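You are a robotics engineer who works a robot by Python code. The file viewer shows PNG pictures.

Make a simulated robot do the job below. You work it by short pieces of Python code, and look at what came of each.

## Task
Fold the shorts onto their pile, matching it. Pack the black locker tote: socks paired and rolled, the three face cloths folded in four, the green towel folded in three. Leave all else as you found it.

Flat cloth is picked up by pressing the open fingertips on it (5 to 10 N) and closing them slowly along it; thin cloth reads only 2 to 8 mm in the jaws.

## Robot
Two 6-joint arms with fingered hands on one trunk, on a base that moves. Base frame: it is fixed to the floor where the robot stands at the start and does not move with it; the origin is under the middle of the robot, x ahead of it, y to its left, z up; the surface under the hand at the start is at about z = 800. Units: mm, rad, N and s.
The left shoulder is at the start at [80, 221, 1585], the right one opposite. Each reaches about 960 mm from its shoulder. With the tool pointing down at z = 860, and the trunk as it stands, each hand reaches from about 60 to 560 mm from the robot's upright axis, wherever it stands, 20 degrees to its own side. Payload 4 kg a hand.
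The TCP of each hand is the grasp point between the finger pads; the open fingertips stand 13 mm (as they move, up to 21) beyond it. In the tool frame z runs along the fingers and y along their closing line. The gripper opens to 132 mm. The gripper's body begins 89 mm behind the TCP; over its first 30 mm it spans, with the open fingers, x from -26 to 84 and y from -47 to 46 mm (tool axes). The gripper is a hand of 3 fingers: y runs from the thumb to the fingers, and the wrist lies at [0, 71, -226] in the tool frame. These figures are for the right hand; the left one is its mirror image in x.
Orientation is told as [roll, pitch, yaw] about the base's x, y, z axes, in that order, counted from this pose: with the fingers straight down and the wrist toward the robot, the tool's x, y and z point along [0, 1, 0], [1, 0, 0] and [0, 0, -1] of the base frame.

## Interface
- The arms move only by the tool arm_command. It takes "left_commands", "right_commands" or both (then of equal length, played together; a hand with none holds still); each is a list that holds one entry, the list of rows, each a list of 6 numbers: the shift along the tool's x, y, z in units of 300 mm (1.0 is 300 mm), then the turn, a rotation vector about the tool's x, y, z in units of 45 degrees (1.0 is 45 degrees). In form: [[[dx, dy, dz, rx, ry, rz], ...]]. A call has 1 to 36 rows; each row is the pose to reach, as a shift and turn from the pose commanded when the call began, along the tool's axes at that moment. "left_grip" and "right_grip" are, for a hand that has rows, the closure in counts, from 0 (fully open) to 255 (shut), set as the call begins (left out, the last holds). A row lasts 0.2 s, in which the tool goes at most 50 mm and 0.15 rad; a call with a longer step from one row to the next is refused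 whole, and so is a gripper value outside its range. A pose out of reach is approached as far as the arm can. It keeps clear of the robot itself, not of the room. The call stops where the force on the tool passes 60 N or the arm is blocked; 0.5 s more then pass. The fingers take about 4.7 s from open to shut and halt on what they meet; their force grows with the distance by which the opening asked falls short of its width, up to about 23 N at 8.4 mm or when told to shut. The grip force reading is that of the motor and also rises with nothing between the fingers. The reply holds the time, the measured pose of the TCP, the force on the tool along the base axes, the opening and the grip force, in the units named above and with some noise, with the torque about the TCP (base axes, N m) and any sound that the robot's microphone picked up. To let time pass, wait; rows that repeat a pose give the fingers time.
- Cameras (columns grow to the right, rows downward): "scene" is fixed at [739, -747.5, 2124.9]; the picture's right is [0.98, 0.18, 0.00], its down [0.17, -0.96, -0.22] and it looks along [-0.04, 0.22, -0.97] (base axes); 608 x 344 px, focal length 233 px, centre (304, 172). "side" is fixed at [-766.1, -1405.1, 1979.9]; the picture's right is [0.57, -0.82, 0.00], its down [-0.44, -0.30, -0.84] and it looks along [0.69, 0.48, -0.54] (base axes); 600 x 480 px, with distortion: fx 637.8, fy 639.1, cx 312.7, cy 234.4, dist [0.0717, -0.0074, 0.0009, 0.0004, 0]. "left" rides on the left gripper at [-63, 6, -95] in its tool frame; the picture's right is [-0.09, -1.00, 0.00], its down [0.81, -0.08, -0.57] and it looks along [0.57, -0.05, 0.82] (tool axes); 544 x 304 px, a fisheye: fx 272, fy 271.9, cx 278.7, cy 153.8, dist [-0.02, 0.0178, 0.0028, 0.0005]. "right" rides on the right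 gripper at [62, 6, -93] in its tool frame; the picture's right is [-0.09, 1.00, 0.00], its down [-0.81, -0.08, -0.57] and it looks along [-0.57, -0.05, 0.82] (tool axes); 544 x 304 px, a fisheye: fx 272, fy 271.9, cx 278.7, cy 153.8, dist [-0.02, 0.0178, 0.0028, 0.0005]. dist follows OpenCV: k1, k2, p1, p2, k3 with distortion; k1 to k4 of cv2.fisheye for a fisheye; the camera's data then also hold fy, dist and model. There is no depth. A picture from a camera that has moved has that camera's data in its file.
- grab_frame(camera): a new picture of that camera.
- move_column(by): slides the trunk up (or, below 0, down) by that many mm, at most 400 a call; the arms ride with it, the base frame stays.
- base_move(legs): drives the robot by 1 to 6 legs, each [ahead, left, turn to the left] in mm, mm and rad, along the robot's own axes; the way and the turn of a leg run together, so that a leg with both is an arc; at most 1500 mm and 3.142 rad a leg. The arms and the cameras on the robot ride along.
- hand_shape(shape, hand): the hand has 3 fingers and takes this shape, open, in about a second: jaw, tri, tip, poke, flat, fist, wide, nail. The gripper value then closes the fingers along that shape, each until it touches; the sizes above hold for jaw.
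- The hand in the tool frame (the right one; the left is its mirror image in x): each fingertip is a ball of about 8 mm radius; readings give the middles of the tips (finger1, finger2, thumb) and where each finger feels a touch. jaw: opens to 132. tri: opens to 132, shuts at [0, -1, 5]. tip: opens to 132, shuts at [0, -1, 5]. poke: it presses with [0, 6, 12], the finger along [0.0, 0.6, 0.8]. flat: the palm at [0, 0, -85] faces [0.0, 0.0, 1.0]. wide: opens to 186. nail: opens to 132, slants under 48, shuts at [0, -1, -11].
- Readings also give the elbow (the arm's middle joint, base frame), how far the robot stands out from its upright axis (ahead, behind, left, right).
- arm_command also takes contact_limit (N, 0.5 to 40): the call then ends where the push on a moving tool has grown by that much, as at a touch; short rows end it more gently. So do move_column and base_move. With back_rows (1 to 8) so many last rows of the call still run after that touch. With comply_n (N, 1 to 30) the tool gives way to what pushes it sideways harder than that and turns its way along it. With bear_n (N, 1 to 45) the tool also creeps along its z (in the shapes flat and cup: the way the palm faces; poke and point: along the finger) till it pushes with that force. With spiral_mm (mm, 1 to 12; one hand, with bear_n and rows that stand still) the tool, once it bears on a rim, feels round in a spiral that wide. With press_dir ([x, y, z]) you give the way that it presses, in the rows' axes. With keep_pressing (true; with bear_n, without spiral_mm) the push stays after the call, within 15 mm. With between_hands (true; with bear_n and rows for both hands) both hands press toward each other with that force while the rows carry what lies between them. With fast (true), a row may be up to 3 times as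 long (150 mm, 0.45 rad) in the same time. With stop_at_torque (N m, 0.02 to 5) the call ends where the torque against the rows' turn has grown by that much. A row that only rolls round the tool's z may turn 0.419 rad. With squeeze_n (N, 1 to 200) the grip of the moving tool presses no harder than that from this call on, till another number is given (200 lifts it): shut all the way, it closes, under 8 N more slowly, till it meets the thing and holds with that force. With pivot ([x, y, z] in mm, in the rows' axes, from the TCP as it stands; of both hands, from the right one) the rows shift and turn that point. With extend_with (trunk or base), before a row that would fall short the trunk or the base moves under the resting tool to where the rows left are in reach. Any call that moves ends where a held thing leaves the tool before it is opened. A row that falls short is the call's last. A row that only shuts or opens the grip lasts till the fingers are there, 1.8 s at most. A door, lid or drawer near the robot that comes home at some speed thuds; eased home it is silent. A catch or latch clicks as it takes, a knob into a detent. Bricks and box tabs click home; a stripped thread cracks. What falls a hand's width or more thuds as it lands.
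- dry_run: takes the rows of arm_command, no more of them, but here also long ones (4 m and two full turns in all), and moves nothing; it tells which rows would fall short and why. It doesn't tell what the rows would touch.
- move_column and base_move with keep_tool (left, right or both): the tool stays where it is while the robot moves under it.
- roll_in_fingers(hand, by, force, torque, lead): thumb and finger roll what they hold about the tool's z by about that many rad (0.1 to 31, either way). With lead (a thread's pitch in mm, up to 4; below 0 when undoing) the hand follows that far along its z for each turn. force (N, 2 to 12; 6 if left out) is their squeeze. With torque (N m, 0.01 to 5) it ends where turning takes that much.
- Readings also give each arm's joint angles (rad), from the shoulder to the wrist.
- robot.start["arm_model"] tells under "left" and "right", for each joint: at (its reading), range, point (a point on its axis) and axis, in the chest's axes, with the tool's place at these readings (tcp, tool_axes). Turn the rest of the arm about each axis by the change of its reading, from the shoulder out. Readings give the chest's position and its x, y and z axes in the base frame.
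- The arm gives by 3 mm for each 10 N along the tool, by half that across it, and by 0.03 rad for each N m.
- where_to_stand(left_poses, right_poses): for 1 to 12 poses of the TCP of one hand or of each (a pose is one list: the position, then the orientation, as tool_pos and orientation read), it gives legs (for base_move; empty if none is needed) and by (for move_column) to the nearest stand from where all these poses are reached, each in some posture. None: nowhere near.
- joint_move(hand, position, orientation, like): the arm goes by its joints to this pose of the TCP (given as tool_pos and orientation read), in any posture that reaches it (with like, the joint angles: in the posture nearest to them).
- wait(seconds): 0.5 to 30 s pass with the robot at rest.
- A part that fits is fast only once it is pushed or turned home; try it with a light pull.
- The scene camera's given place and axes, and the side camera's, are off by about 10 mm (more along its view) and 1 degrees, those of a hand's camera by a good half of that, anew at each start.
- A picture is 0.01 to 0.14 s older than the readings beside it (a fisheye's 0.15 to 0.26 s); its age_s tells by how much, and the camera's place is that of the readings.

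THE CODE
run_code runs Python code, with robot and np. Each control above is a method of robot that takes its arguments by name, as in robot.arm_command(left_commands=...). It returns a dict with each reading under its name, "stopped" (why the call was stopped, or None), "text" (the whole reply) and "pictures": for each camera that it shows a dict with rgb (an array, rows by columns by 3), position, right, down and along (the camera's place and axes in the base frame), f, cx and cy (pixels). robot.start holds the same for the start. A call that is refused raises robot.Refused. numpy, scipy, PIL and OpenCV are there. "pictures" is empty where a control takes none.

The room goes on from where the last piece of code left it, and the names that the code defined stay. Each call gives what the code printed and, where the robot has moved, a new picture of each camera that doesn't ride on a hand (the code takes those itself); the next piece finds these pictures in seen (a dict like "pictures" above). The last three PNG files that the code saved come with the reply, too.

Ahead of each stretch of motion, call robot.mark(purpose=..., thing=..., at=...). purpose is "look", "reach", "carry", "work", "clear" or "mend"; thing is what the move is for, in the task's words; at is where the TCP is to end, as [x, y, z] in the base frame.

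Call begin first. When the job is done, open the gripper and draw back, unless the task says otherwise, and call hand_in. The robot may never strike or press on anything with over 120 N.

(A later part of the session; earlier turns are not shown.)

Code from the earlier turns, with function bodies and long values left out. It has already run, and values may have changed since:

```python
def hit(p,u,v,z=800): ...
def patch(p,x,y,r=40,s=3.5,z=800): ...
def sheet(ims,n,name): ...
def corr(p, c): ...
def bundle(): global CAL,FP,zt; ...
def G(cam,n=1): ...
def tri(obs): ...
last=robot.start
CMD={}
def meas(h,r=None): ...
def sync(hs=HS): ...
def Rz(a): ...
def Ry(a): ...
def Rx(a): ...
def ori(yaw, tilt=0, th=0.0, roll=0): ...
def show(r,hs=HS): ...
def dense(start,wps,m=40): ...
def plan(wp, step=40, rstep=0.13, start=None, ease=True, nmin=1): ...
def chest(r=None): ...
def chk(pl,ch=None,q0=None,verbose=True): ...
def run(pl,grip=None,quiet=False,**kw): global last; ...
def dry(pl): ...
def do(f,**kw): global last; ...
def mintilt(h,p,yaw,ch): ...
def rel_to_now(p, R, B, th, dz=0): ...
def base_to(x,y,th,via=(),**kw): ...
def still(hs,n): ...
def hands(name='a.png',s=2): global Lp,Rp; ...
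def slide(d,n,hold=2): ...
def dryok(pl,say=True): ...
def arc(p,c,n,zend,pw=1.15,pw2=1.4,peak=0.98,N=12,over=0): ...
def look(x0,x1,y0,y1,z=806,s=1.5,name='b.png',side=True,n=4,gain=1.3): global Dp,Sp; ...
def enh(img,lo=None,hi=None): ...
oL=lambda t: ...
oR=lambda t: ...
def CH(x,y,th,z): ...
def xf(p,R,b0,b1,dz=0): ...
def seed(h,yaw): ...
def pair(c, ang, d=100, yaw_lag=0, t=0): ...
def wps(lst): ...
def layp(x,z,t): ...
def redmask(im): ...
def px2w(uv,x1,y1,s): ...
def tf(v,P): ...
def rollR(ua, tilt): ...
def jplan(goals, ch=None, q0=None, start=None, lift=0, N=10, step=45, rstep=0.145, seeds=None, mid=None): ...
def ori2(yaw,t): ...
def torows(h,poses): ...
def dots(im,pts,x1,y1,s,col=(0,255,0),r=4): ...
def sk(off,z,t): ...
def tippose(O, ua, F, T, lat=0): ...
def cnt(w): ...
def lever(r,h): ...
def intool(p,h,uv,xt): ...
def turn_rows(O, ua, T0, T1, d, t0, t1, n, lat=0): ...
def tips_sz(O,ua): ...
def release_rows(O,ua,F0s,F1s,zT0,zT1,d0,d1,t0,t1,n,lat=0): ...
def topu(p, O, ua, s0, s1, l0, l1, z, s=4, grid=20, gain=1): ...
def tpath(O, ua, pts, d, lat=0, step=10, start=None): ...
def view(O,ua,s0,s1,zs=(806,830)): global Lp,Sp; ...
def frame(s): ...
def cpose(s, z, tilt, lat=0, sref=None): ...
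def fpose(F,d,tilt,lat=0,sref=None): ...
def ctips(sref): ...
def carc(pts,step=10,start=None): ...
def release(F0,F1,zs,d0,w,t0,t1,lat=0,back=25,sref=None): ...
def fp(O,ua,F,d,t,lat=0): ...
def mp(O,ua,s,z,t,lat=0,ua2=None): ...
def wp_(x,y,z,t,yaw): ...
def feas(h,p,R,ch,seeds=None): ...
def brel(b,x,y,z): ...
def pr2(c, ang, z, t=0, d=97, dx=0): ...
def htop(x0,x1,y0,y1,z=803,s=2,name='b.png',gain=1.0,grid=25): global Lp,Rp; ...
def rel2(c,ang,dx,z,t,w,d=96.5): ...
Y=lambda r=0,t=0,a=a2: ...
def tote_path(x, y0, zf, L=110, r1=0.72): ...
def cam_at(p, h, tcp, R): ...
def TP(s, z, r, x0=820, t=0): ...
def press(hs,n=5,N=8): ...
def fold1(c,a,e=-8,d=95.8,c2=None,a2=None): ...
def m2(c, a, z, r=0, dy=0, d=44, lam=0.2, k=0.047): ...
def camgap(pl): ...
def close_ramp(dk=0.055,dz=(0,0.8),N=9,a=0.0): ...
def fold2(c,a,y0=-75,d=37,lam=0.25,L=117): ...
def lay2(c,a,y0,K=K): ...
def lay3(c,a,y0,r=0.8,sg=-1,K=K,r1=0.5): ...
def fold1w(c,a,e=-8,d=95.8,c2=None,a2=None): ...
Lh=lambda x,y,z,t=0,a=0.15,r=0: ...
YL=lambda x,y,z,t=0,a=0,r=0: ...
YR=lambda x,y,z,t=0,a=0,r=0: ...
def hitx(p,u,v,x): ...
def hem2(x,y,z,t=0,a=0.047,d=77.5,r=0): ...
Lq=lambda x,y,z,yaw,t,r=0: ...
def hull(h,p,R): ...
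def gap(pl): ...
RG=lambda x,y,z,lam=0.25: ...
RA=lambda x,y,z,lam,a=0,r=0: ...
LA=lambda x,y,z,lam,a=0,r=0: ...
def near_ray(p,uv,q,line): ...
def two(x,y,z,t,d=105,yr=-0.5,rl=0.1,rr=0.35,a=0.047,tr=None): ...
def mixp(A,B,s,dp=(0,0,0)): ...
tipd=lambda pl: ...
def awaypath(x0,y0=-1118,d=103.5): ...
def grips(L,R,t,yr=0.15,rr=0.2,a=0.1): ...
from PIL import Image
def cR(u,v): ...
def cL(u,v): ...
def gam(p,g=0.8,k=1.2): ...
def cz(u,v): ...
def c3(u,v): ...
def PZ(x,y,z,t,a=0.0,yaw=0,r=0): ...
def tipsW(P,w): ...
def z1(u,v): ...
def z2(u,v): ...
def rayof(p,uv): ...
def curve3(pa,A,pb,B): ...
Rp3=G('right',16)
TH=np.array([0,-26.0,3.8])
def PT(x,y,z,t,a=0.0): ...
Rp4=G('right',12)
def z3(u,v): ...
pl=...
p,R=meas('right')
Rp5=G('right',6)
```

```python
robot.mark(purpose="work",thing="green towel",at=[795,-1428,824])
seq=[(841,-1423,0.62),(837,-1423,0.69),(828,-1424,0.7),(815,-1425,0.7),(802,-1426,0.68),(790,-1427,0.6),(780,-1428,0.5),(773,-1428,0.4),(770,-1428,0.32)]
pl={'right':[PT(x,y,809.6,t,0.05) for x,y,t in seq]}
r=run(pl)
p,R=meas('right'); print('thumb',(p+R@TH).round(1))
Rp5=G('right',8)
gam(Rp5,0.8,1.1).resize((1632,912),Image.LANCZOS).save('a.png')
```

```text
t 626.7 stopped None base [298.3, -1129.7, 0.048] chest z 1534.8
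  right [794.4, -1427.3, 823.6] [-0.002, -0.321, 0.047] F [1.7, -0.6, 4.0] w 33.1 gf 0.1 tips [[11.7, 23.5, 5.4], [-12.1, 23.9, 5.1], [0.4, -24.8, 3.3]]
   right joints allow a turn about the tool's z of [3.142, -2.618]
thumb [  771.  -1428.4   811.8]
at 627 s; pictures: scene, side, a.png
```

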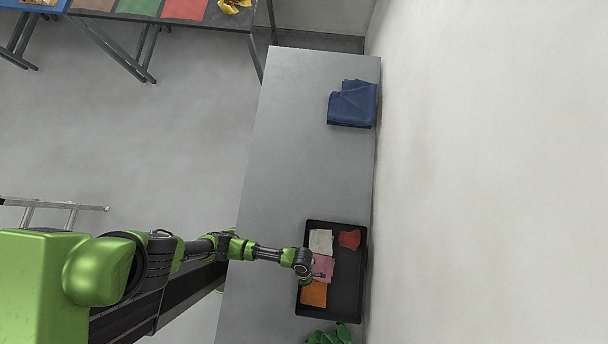

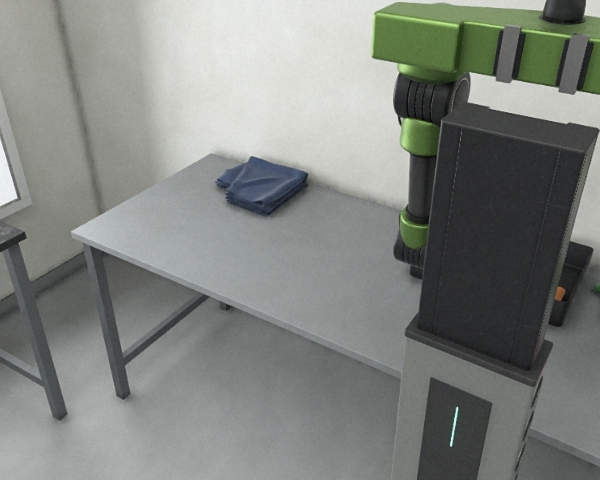

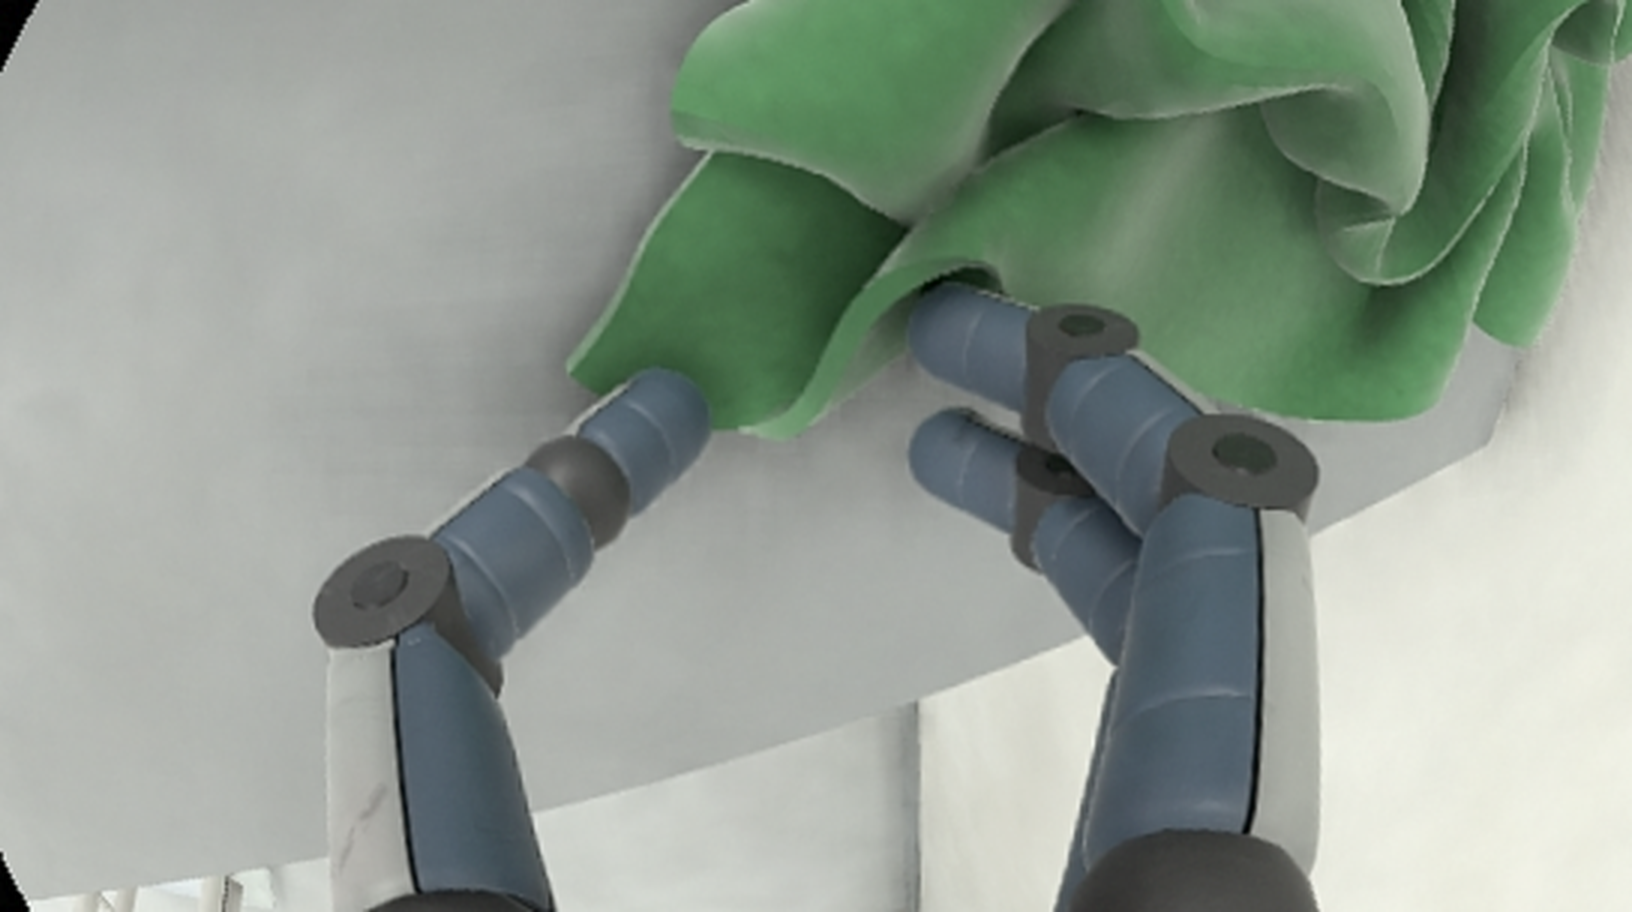

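```python
for nm,uv,zs in [('corner',(568,370),(804,812)),('hem2',(640,250),(804,812)),('hem2b',(705,155),(804,815)),('foot',(785,435),(803,806)),('w1',(815,385),(812,820)),('w2',(850,315),(820,830)),('w3',(900,275),(825,835)),('top',(960,262),(825,835)),('wall foot inner',(905,350),(803,806)),('valley',(830,310),(805,810)),('far hem',(1360,420),(803,808))]:
    print(nm,[hit(Rp5,*c3(*uv),z=z).round() for z in zs])
p,R=meas('right'); print([(p+R@np.array(t)).round() for t in last['right_fingertips']] if 'right_fingertips' in last else [k for k in last if k.startswith('right')])
gam(Rp5,0.8,1.1).crop((180,40,360,180)).resize((1440,1120),Image.LANCZOS).save('a.png')
```

```text
corner [array([  759., -1419.,   804.]), array([  760., -1415.,   812.])]
hem2 [array([  774., -1401.,   804.]), array([  774., -1398.,   812.])]
hem2b [array([  786., -1387.,   804.]), array([  785., -1385.,   815.])]
foot [array([  796., -1441.,   803.]), array([  795., -1440.,   806.])]
w1 [array([  800., -1427.,   812.]), array([  797., -1422.,   820.])]
w2 [array([  804., -1411.,   820.]), array([  800., -1407.,   830.])]
w3 [array([  810., -1404.,   825.]), array([  806., -1400.,   835.])]
top [array([  820., -1403.,   825.]), array([  815., -1399.,   835.])]
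wall foot inner [array([  820., -1428.,   803.]), array([  819., -1427.,   806.])]
valley [array([  805., -1417.,   805.]), array([  804., -1415.,   810.])]
far hem [array([  976., -1477.,   803.]), array([  968., -1473.,   808.])]
[array([  818., -1414.,   826.]), array([  819., -1438.,   826.]), array([  772., -1428.,   813.])]
at 627 s; pictures: a.png
```

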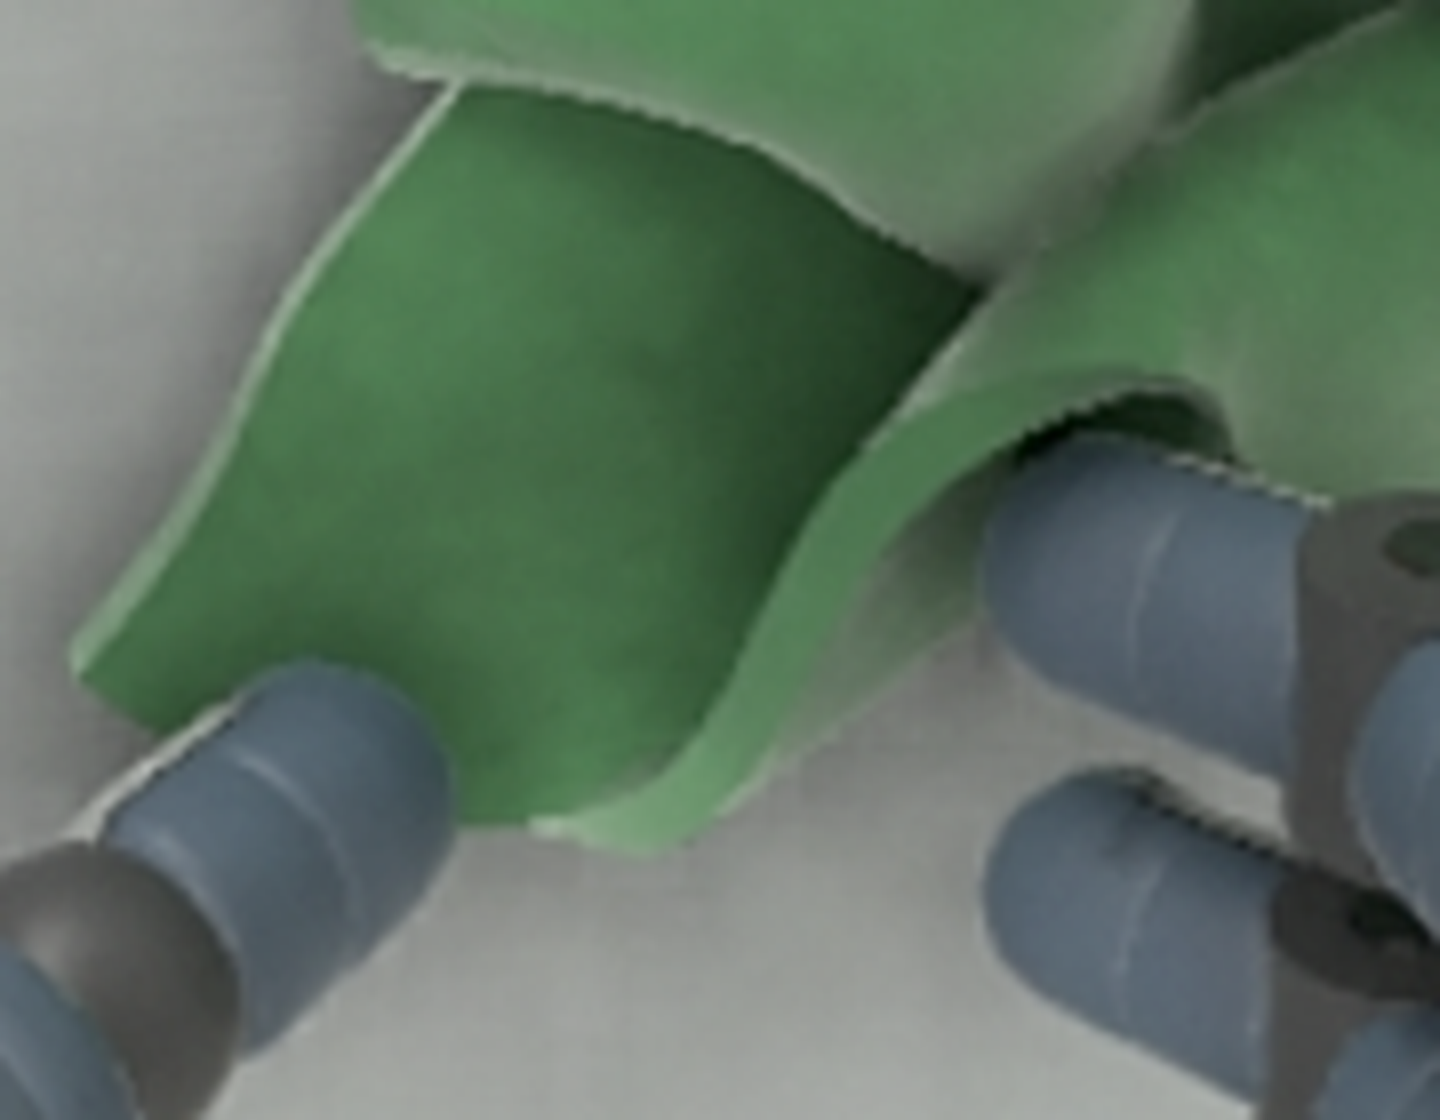

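```python
robot.mark(purpose="work",thing="green towel",at=[735,-1410,822])
seq=[(768,-1428,0.45),(762,-1427,0.58),(752,-1425,0.66),(740,-1421,0.66),(728,-1417,0.62),(718,-1414,0.54),(712,-1412,0.44),(709,-1411,0.34)]
pl={'right':[PT(x,y,809.8,t,0.05) for x,y,t in seq]}
r=run(pl)
p,R=meas('right'); print('thumb',(p+R@TH).round(1))
Rp5=G('right',8)
gam(Rp5,0.8,1.1).resize((1632,912),Image.LANCZOS).save('a.png')
```

```text
t 629.0 stopped None base [298.3, -1129.7, 0.048] chest z 1534.8
  right [733.4, -1410.0, 824.7] [-0.005, -0.34, 0.049] F [1.9, -0.4, 3.2] w 32.8 gf 0.1 tips [[11.7, 23.5, 5.4], [-12.1, 23.9, 5.1], [-0.2, -25.6, 3.9]]
   right joints allow a turn about the tool's z of [3.142, -2.618]
thumb [  710.2 -1411.2   812.4]
at 629 s; pictures: scene, side, a.png
```

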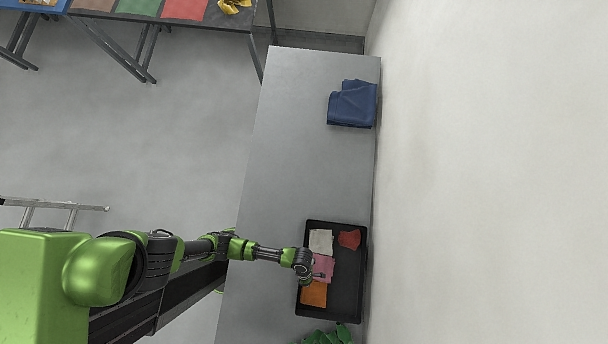

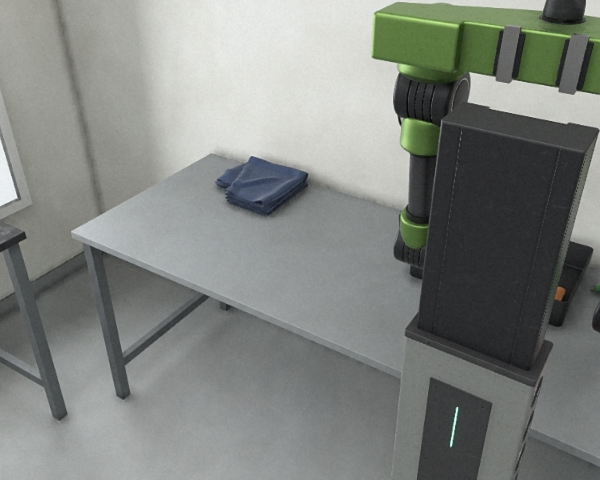

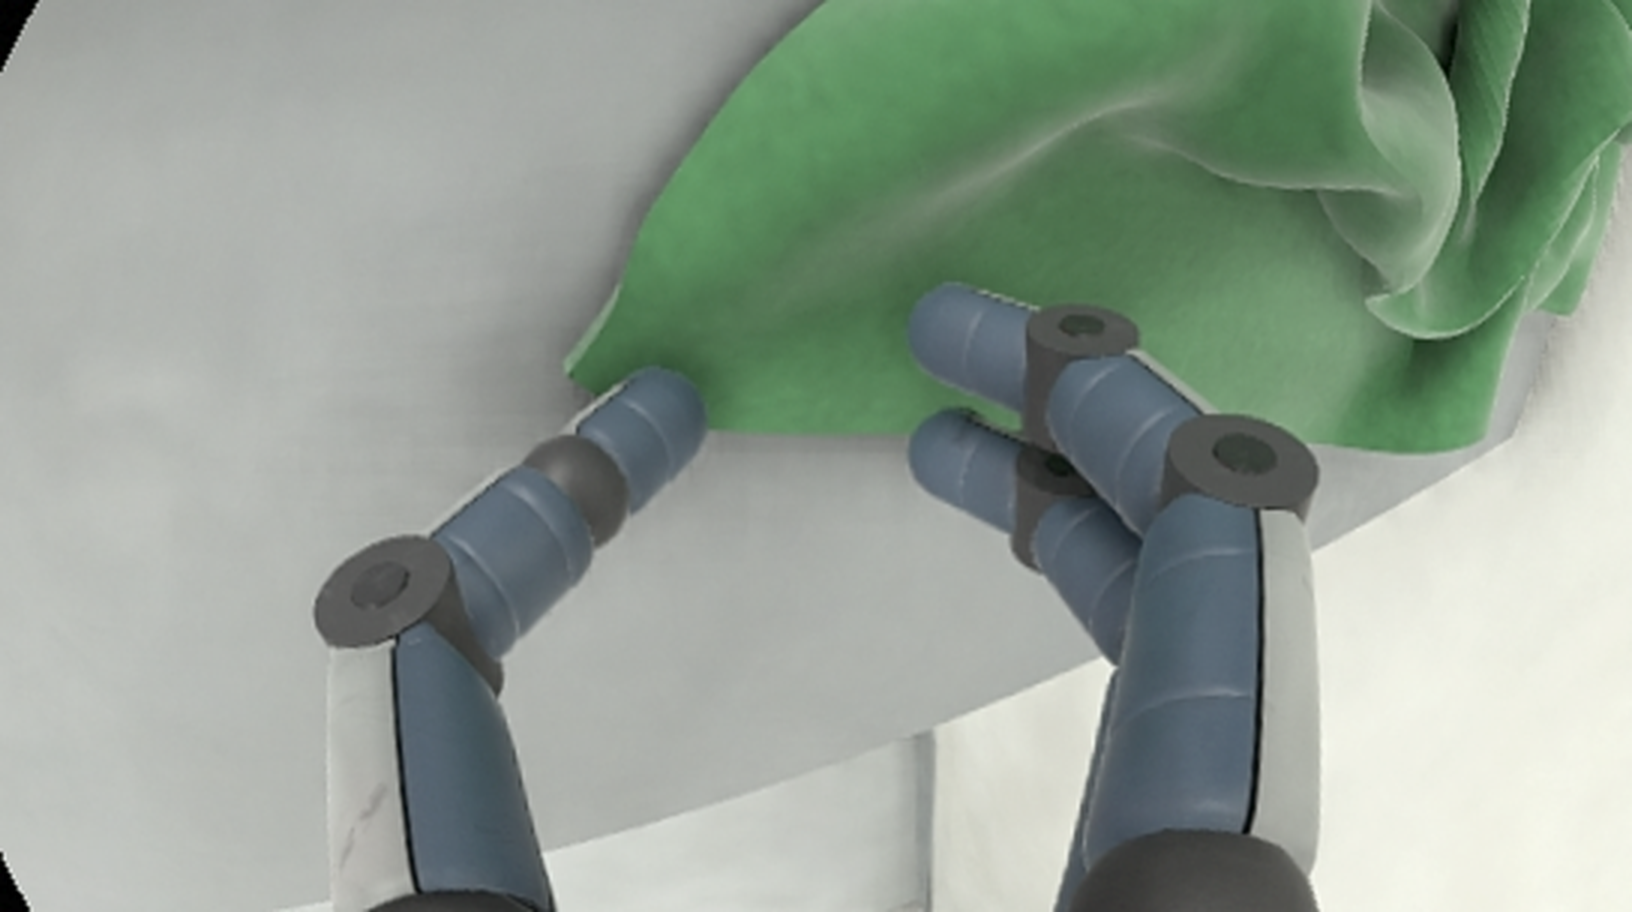

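```python
robot.mark(purpose="reach",thing="green towel",at=[733,-1404,816])
pl={'right':[PT(709,-1411,809.9,0.25,0.14),PT(709,-1411,810,0.14,0.22),PT(709,-1411,810.2,0.06,0.27),PT(709,-1411,810.4,0.035,0.28)]}
r=run(pl)
print(last['right_ft_torque'])
Rp5=G('right',4)
gam(Rp5,0.8,1.1).resize((1088,608),Image.LANCZOS).save('a.png')
```

```text
t 630.3 stopped None base [298.2, -1129.7, 0.048] chest z 1534.8
  right [733.2, -1404.7, 816.2] [0.0, -0.033, 0.279] F [1.5, -0.1, 2.6] w 31.9 gf 4.2 tips [[12.8, 20.6, 3.8], [-12.6, 18.9, 3.5], [-0.5, -23.0, 2.2]]
   right joints allow a turn about the tool's z of [3.491, -2.618]
[0.03, 0.2, 0.0]
at 631 s; pictures: scene, side, a.png
```

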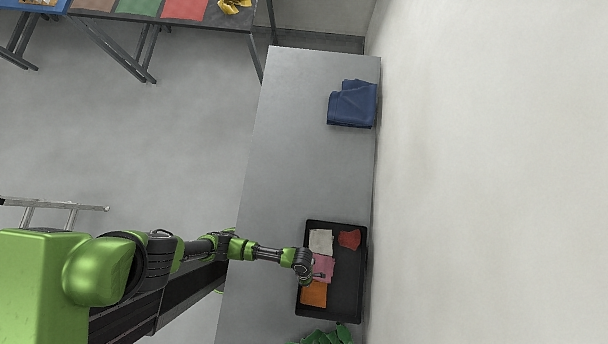

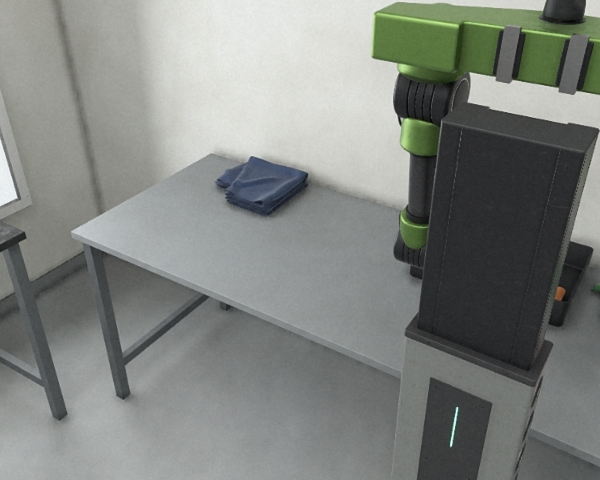

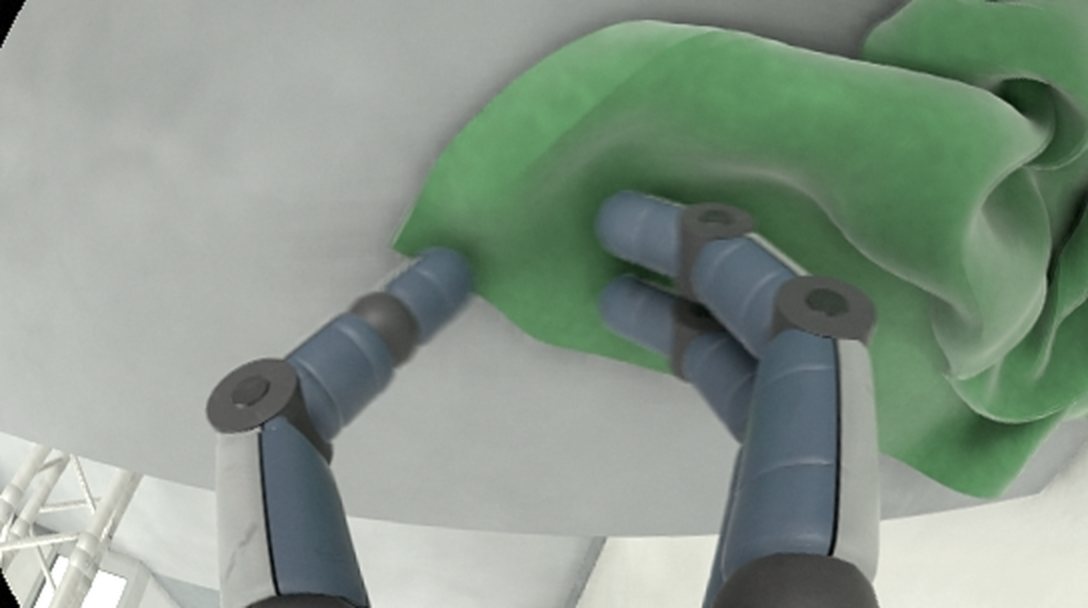

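```python
r=run(still(['right'],4),bear_n=7)
print(last['right_ft_torque'])
p,R=CMD['right']; a=0.28
pl={'right':[(p-[0,0,0.5*min(1,(i+1)/2)],Rz(a)@Ry(-0.05*[0.08,0.22,0.42,0.68,0.9,1,1][i])@Rz(-a)@R) for i in range(7)]}
r=run(pl,grip={'right':255},bear_n=8)
Rp5=G('right',4)
gam(Rp5,0.8,1.1).resize((1088,608),Image.LANCZOS).save('a.png')
```

```text
t 631.5 stopped None base [298.3, -1129.7, 0.048] chest z 1534.9
  right [734.1, -1404.3, 816.3] [-0.002, -0.033, 0.279] F [0.7, -0.1, 7.5] w 26.6 gf 0.7 tips [[11.9, 20.0, 4.9], [-12.1, 19.2, 4.5], [-0.3, -21.3, 3.3]]
   left_mean force [-0.3, 0.45, -1.08]
   right_mean force [1.05, -0.49, 5.79]
   right joints allow a turn about the tool's z of [3.491, -2.618]
[0.02, 0.18, -0.01]
t 633.3 stopped None base [298.2, -1129.7, 0.048] chest z 1534.9
  right [734.7, -1404.2, 813.9] [-0.005, -0.084, 0.279] F [0.4, 0.6, 7.6] w 13.4 gf 23.2 tips [[12.1, 8.5, 3.4], [-11.6, 7.4, 2.2], [-0.9, -9.8, -0.1]]
   right joints allow a turn about the tool's z of [3.491, -2.618]
at 633 s; pictures: scene, side, a.png
```

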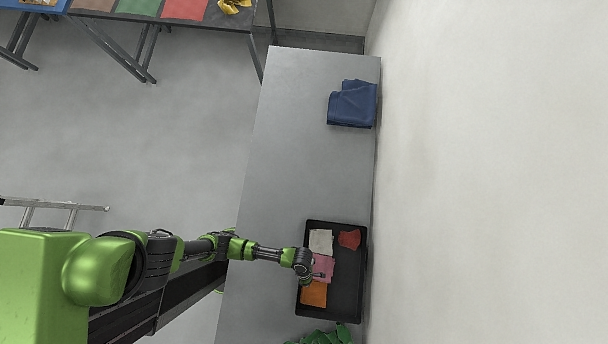

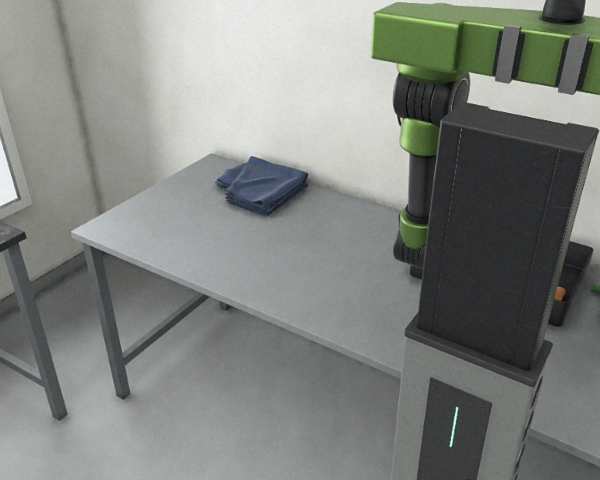

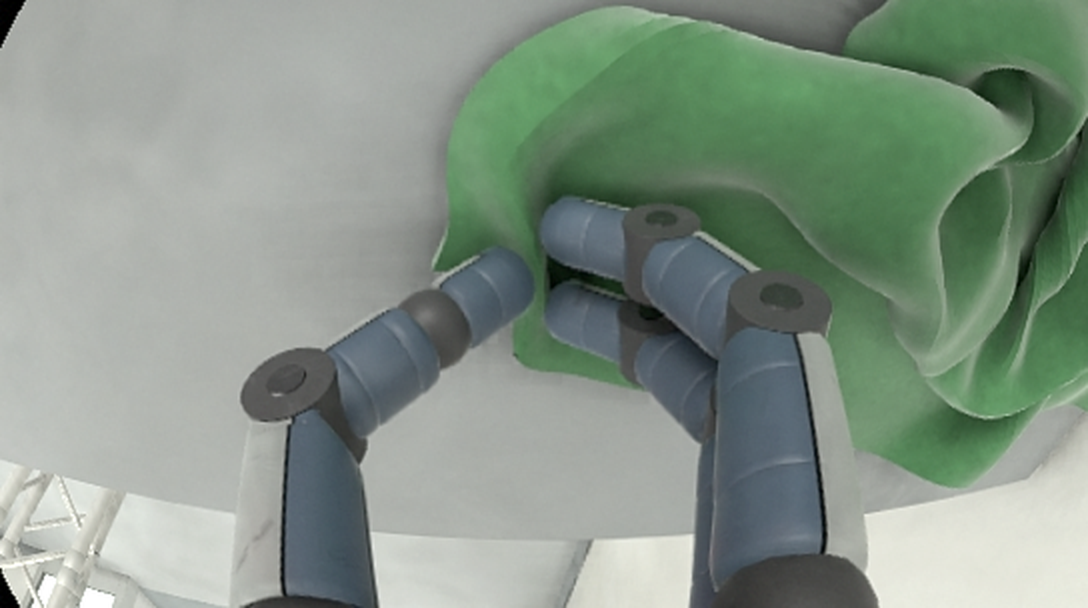

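```python
Rp5=G('right',4)
gam(Rp5,0.8,1.1).crop((190,70,370,220)).resize((1080,900),Image.LANCZOS).save('a.png')
ch=chest(); print(ch[0])
ch2=(ch[0]+[0,0,50],ch[1])
for z in (1250,1320,1380,1440):
    for t in (1.3,1.57,1.85):
        print(z,t,[feas('right',(ch[0][0]*0+298+d,-1200,z),ori(0,t,a),ch2)[0] for d,a in ((400,0.05),(480,0.05),(560,0.05),(400,0.6),(480,0.6))])
```

```text
[  295.1 -1129.2  1534.9]
1250 1.3 [(7.0, -0.0, 2), (0.0, -0.12, 2), (0.0, -0.29, 2), (35.4, -0.0, 2), (0.0, -0.11, 2)]
1250 1.57 [(0.0, -0.1, 2), (0.0, -0.2, 2), (0.0, -0.35, 2), (0.0, -0.05, 2), (0.0, -0.19, 2)]
1250 1.85 [(0.0, -0.27, 2), (0.0, -0.35, 2), (0.0, -0.48, 2), (0.0, -0.23, 2), (0.0, -0.34, 2)]
1320 1.3 [(85.1, -0.0, 2), (3.1, -0.0, 2), (0.0, -0.14, 4), (132.0, -0.0, 2), (10.4, -0.0, 2)]
1320 1.57 [(42.8, -0.0, 2), (0.0, -0.04, 2), (0.0, -0.21, 2), (86.1, -0.0, 2), (0.0, -0.03, 2)]
1320 1.85 [(0.0, -0.07, 2), (0.0, -0.17, 2), (0.0, -0.31, 2), (0.0, -0.03, 2), (0.0, -0.16, 2)]
1380 1.3 [(101.1, -0.0, 2), (38.3, -0.0, 2), (20.9, -0.0, 4), (163.4, -0.0, 2), (38.1, -0.0, 2)]
1380 1.57 [(115.1, -0.0, 2), (39.5, -0.0, 2), (0.0, -0.11, 2), (186.2, -0.0, 2), (50.3, -0.0, 2)]
1380 1.85 [(43.5, -0.0, 2), (0.0, -0.03, 2), (0.0, -0.19, 2), (89.4, -0.0, 2), (0.0, -0.02, 2)]
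1440 1.3 [(142.0, -0.0, 2), (107.3, -0.0, 2), (96.3, -0.0, 4), (142.1, -0.0, 2), (104.1, -0.0, 2)]
1440 1.57 [(164.2, -0.0, 2), (81.2, -0.0, 2), (0.0, -0.05, 2), (273.3, -0.0, 2), (94.1, -0.0, 2)]
1440 1.85 [(121.9, -0.0, 2), (50.5, -0.0, 2), (0.0, -0.09, 2), (198.0, -0.0, 2), (62.9, -0.0, 2)]
at 633 s; pictures: a.png
```

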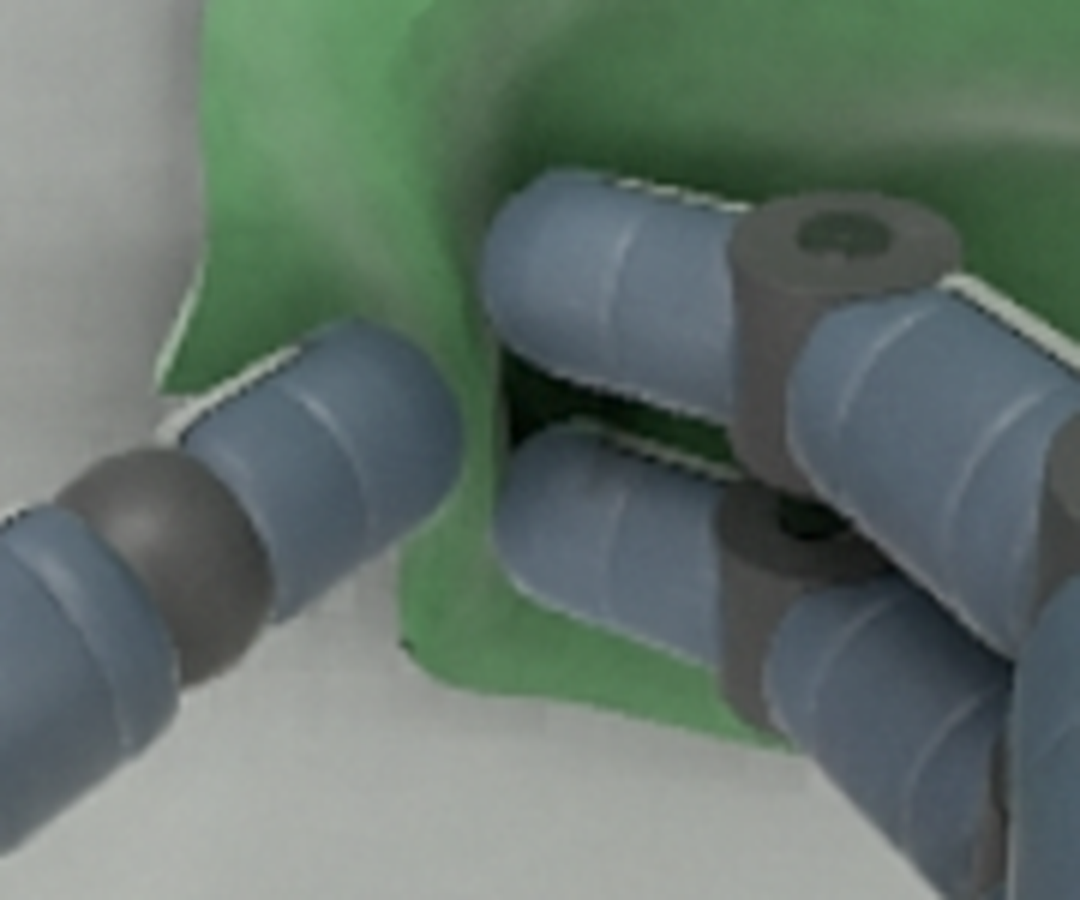

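```python
robot.mark(purpose="carry",thing="green towel",at=[750,-1390,900])
pl=plan({'right':[PZ(736,-1404,835,0.1,0.27),PZ(750,-1395,890,0.3,0.22)]},step=22)
r=run(pl)
Rp5=G('right',4)
gam(Rp5,0.8,1.1).resize((1088,608),Image.LANCZOS).save('a.png')
```

```text
t 634.8 stopped None base [298.3, -1129.7, 0.048] chest z 1534.8
  right [749.7, -1395.2, 888.8] [0.0, -0.299, 0.218] F [0.6, -0.1, -0.9] w 13.0 gf 23.0 tips [[12.1, 8.5, 3.4], [-11.6, 7.4, 2.2], [0.0, -8.5, 0.4]]
   right joints allow a turn about the tool's z of [3.316, -2.443]
at 635 s; pictures: scene, side, a.png
```

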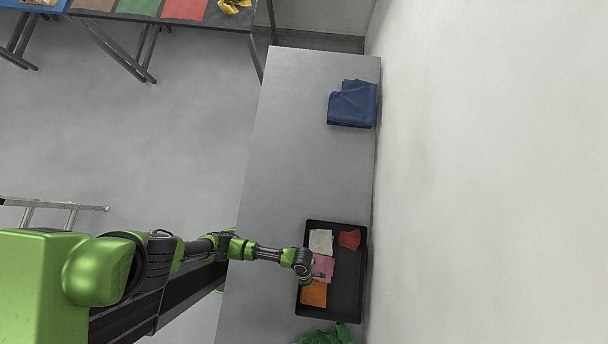

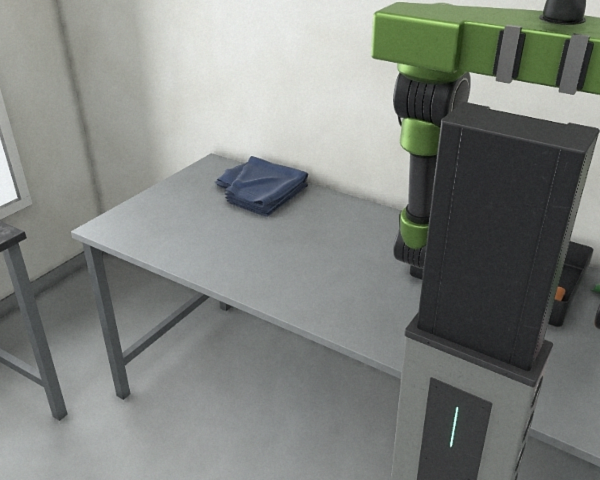

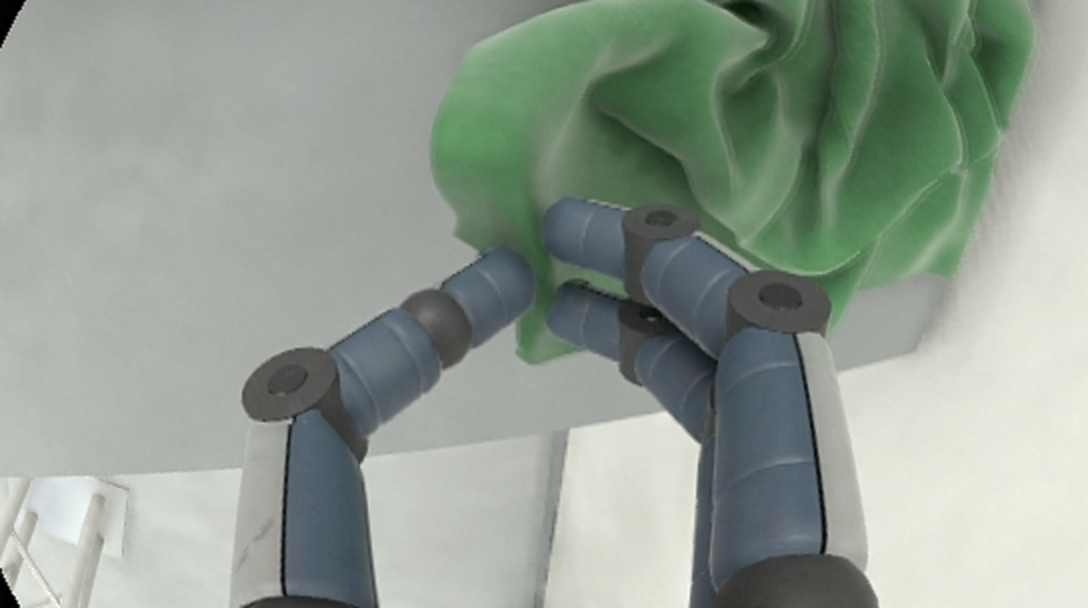

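```python
def rel(a,l,z,b=None):
    b=np.array(last['robot x, y, heading'],float) if b is None else b
    v=Rz(b[2])[:2,:2]@np.array([a,l]); return np.array([b[0]+v[0],b[1]+v[1],z])
ch=chest()
for z in (1000,1080,1160):
    for t in (0.9,1.2,1.5):
        print(z,t,[feas('left',rel(a,l,z),ori(yw,t,0.048+hd),ch)[0] for a,l,hd,yw in ((400,150,-0.6,1.57),(450,150,-0.9,1.57),(480,100,-0.4,1.57),(400,150,-0.6,0),(480,100,-1.2,0.8))])
```

```text
1000 0.9 [(0.0, -0.23, 4), (4.2, -0.0, 4), (0.0, -0.66, 2), (0.0, -0.4, 2), (20.1, -0.0, 4)]
1000 1.2 [(0.0, -0.23, 4), (0.0, -0.01, 4), (0.0, -0.79, 4), (0.0, -0.47, 2), (0.0, -0.06, 4)]
1000 1.5 [(0.0, -0.18, 4), (5.6, -0.0, 4), (0.0, -0.77, 4), (0.0, -0.58, 1), (0.0, -0.14, 4)]
1080 0.9 [(0.0, -0.13, 4), (40.9, -0.0, 4), (0.0, -0.44, 2), (0.0, -0.19, 2), (92.9, -0.0, 4)]
1080 1.2 [(0.0, -0.17, 4), (22.8, -0.0, 4), (0.0, -0.54, 2), (0.0, -0.24, 2), (36.3, -0.0, 4)]
1080 1.5 [(0.0, -0.16, 4), (19.5, -0.0, 4), (0.0, -0.72, 2), (0.0, -0.38, 2), (0.0, -0.01, 4)]
1160 0.9 [(0.0, -0.02, 4), (68.9, -0.0, 4), (0.0, -0.25, 2), (32.1, -0.0, 4), (171.2, -0.0, 4)]
1160 1.2 [(0.0, -0.11, 4), (38.3, -0.0, 4), (0.0, -0.32, 2), (0.0, -0.03, 2), (92.3, -0.0, 4)]
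1160 1.5 [(0.0, -0.14, 4), (22.5, -0.0, 4), (0.0, -0.47, 2), (0.0, -0.15, 2), (35.7, -0.0, 4)]
at 635 s; pictures: none, as the robot has not moved
```

```python
def PL(P,t,hd,yaw=1.5708,r=0): return (np.array(P,float),ori(yaw,t,hd,r))
wr=[PZ(775,-1375,1000,0.68,0.16),PZ(800,-1350,1110,1.08,0.1),PZ(822,-1330,1210,1.42,0.06),PZ(845,-1320,1320,1.68,0.05)]
wl=[PL((775,-955,985),0.42,-0.05),PL((760,-945,1020),0.65,-0.15),PL((745,-935,1055),0.88,-0.25),PL((730,-925,1085),1.1,-0.35)]
pl=plan({'left':wl,'right':wr},step=34,rstep=0.11)
chk(pl); print(dryok(pl)); print(gap(pl))
```

```text
left n 15 maxerr [0. 0.] bad [] margins [1.4  0.76 0.44 1.64 0.34 1.48] maxdq 0.1 wrist xmax 734.0 elbow zmin 1158.0 min|q5| 1.48
right n 15 maxerr [0.01 0.  ] bad [] margins [1.68 0.83 0.03 2.74 0.05 2.63] maxdq 0.13 wrist xmax 742.0 elbow zmin 1158.0 min|q5| 1.34
arms apart min 397 at 14
True
[290. 289. 290. 290. 289. 287. 285. 282. 281. 282. 286. 295. 304. 316. 322.]
at 635 s; pictures: scene, side
```

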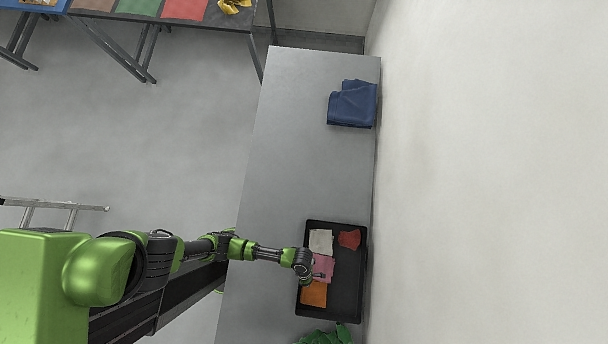

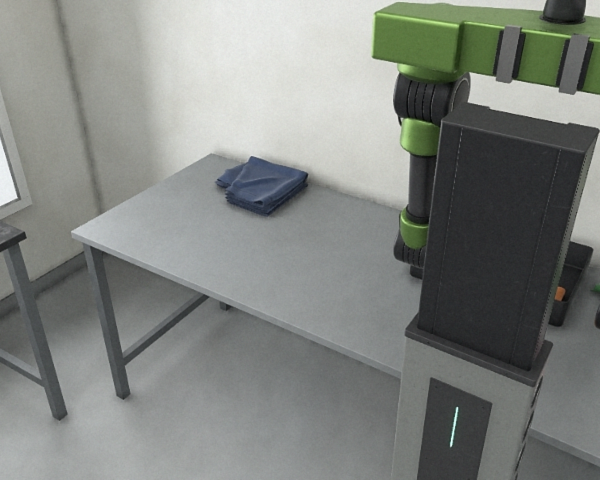

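```python
robot.mark(purpose="carry",thing="green towel",at=[845,-1320,1370])
r=run(pl)
hands('h.png',2)
```

```text
t 639.0 stopped None base [298.3, -1129.7, 0.048] chest z 1534.8
  left [728.6, -924.3, 1085.0] [-1.1, -0.002, 1.223] F [-1.1, -1.1, -3.1] w 50.9 gf 0.1 tips [[-12.2, 33.5, 5.0], [11.9, 34.5, 5.1], [0.4, -34.7, 4.7]]
  right [844.5, -1318.6, 1318.4] [-3.102, -1.461, -3.129] F [-0.9, -2.5, -3.3] w 8.0 gf 23.1 tips [[11.6, 9.8, 4.5], [-11.7, 1.2, 0.4], [0.3, -5.2, -0.2]]
   left joints allow a turn about the tool's z of [3.665, -0.175]
   right joints allow a turn about the tool's z of [2.967, -2.967]
at 639 s; pictures: scene, side, h.png
```

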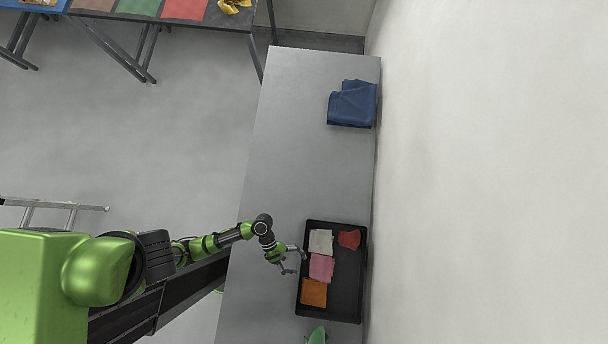

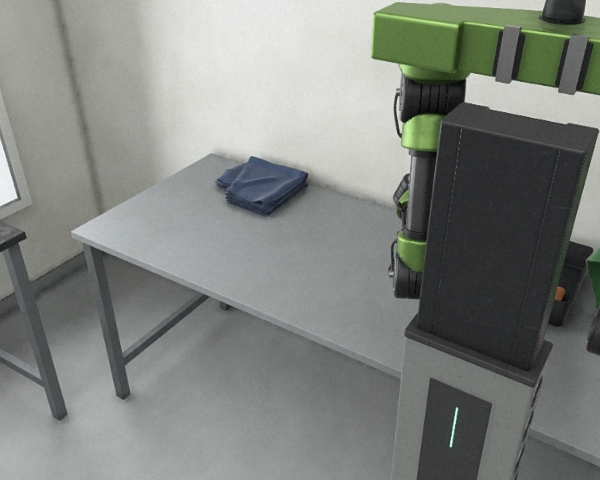

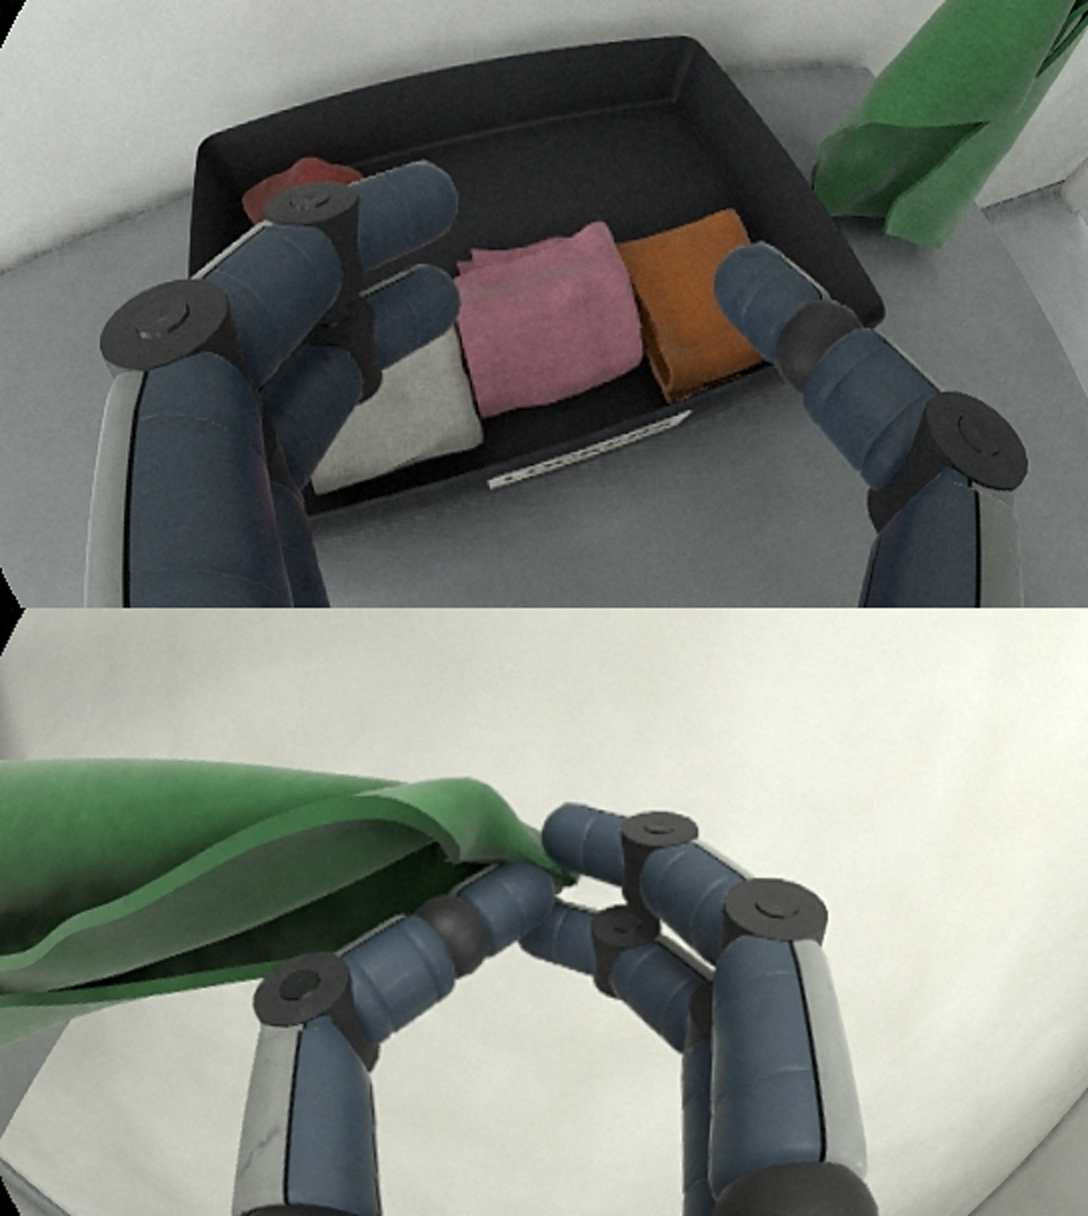

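```python
Lp=G('left',10); Sp=G('scene',10); Dp=G('side',10); Rp=G('right',8)
gam(Lp,0.7,1.3).crop((390,0,544,140)).resize((1232,1120),Image.LANCZOS).save('a.png')
gam(Rp,0.7,1.0).crop((0,50,320,230)).resize((1440,810),Image.LANCZOS).save('b.png')
for uv in [(445,118),(470,123),(410,100),(495,61),(425,62)]:
    print(uv,hit(Lp,*uv,z=803).round(), rayof(Lp,uv)[1].round(2))
print(Lp['position'])
```

```text
(445, 118) [  848. -1342.   803.] [ 0.27 -0.74 -0.61]
(470, 123) [  821. -1413.   803.] [ 0.21 -0.8  -0.57]
(410, 100) [  906. -1277.   803.] [ 0.39 -0.66 -0.64]
(495, 61) [  995. -1747.   803.] [ 0.32 -0.87 -0.38]
(425, 62) [ 1005. -1402.   803.] [ 0.46 -0.72 -0.52]
[ 682.34581586 -895.64605228 1172.28554906]
at 644 s; pictures: a.png, b.png
```

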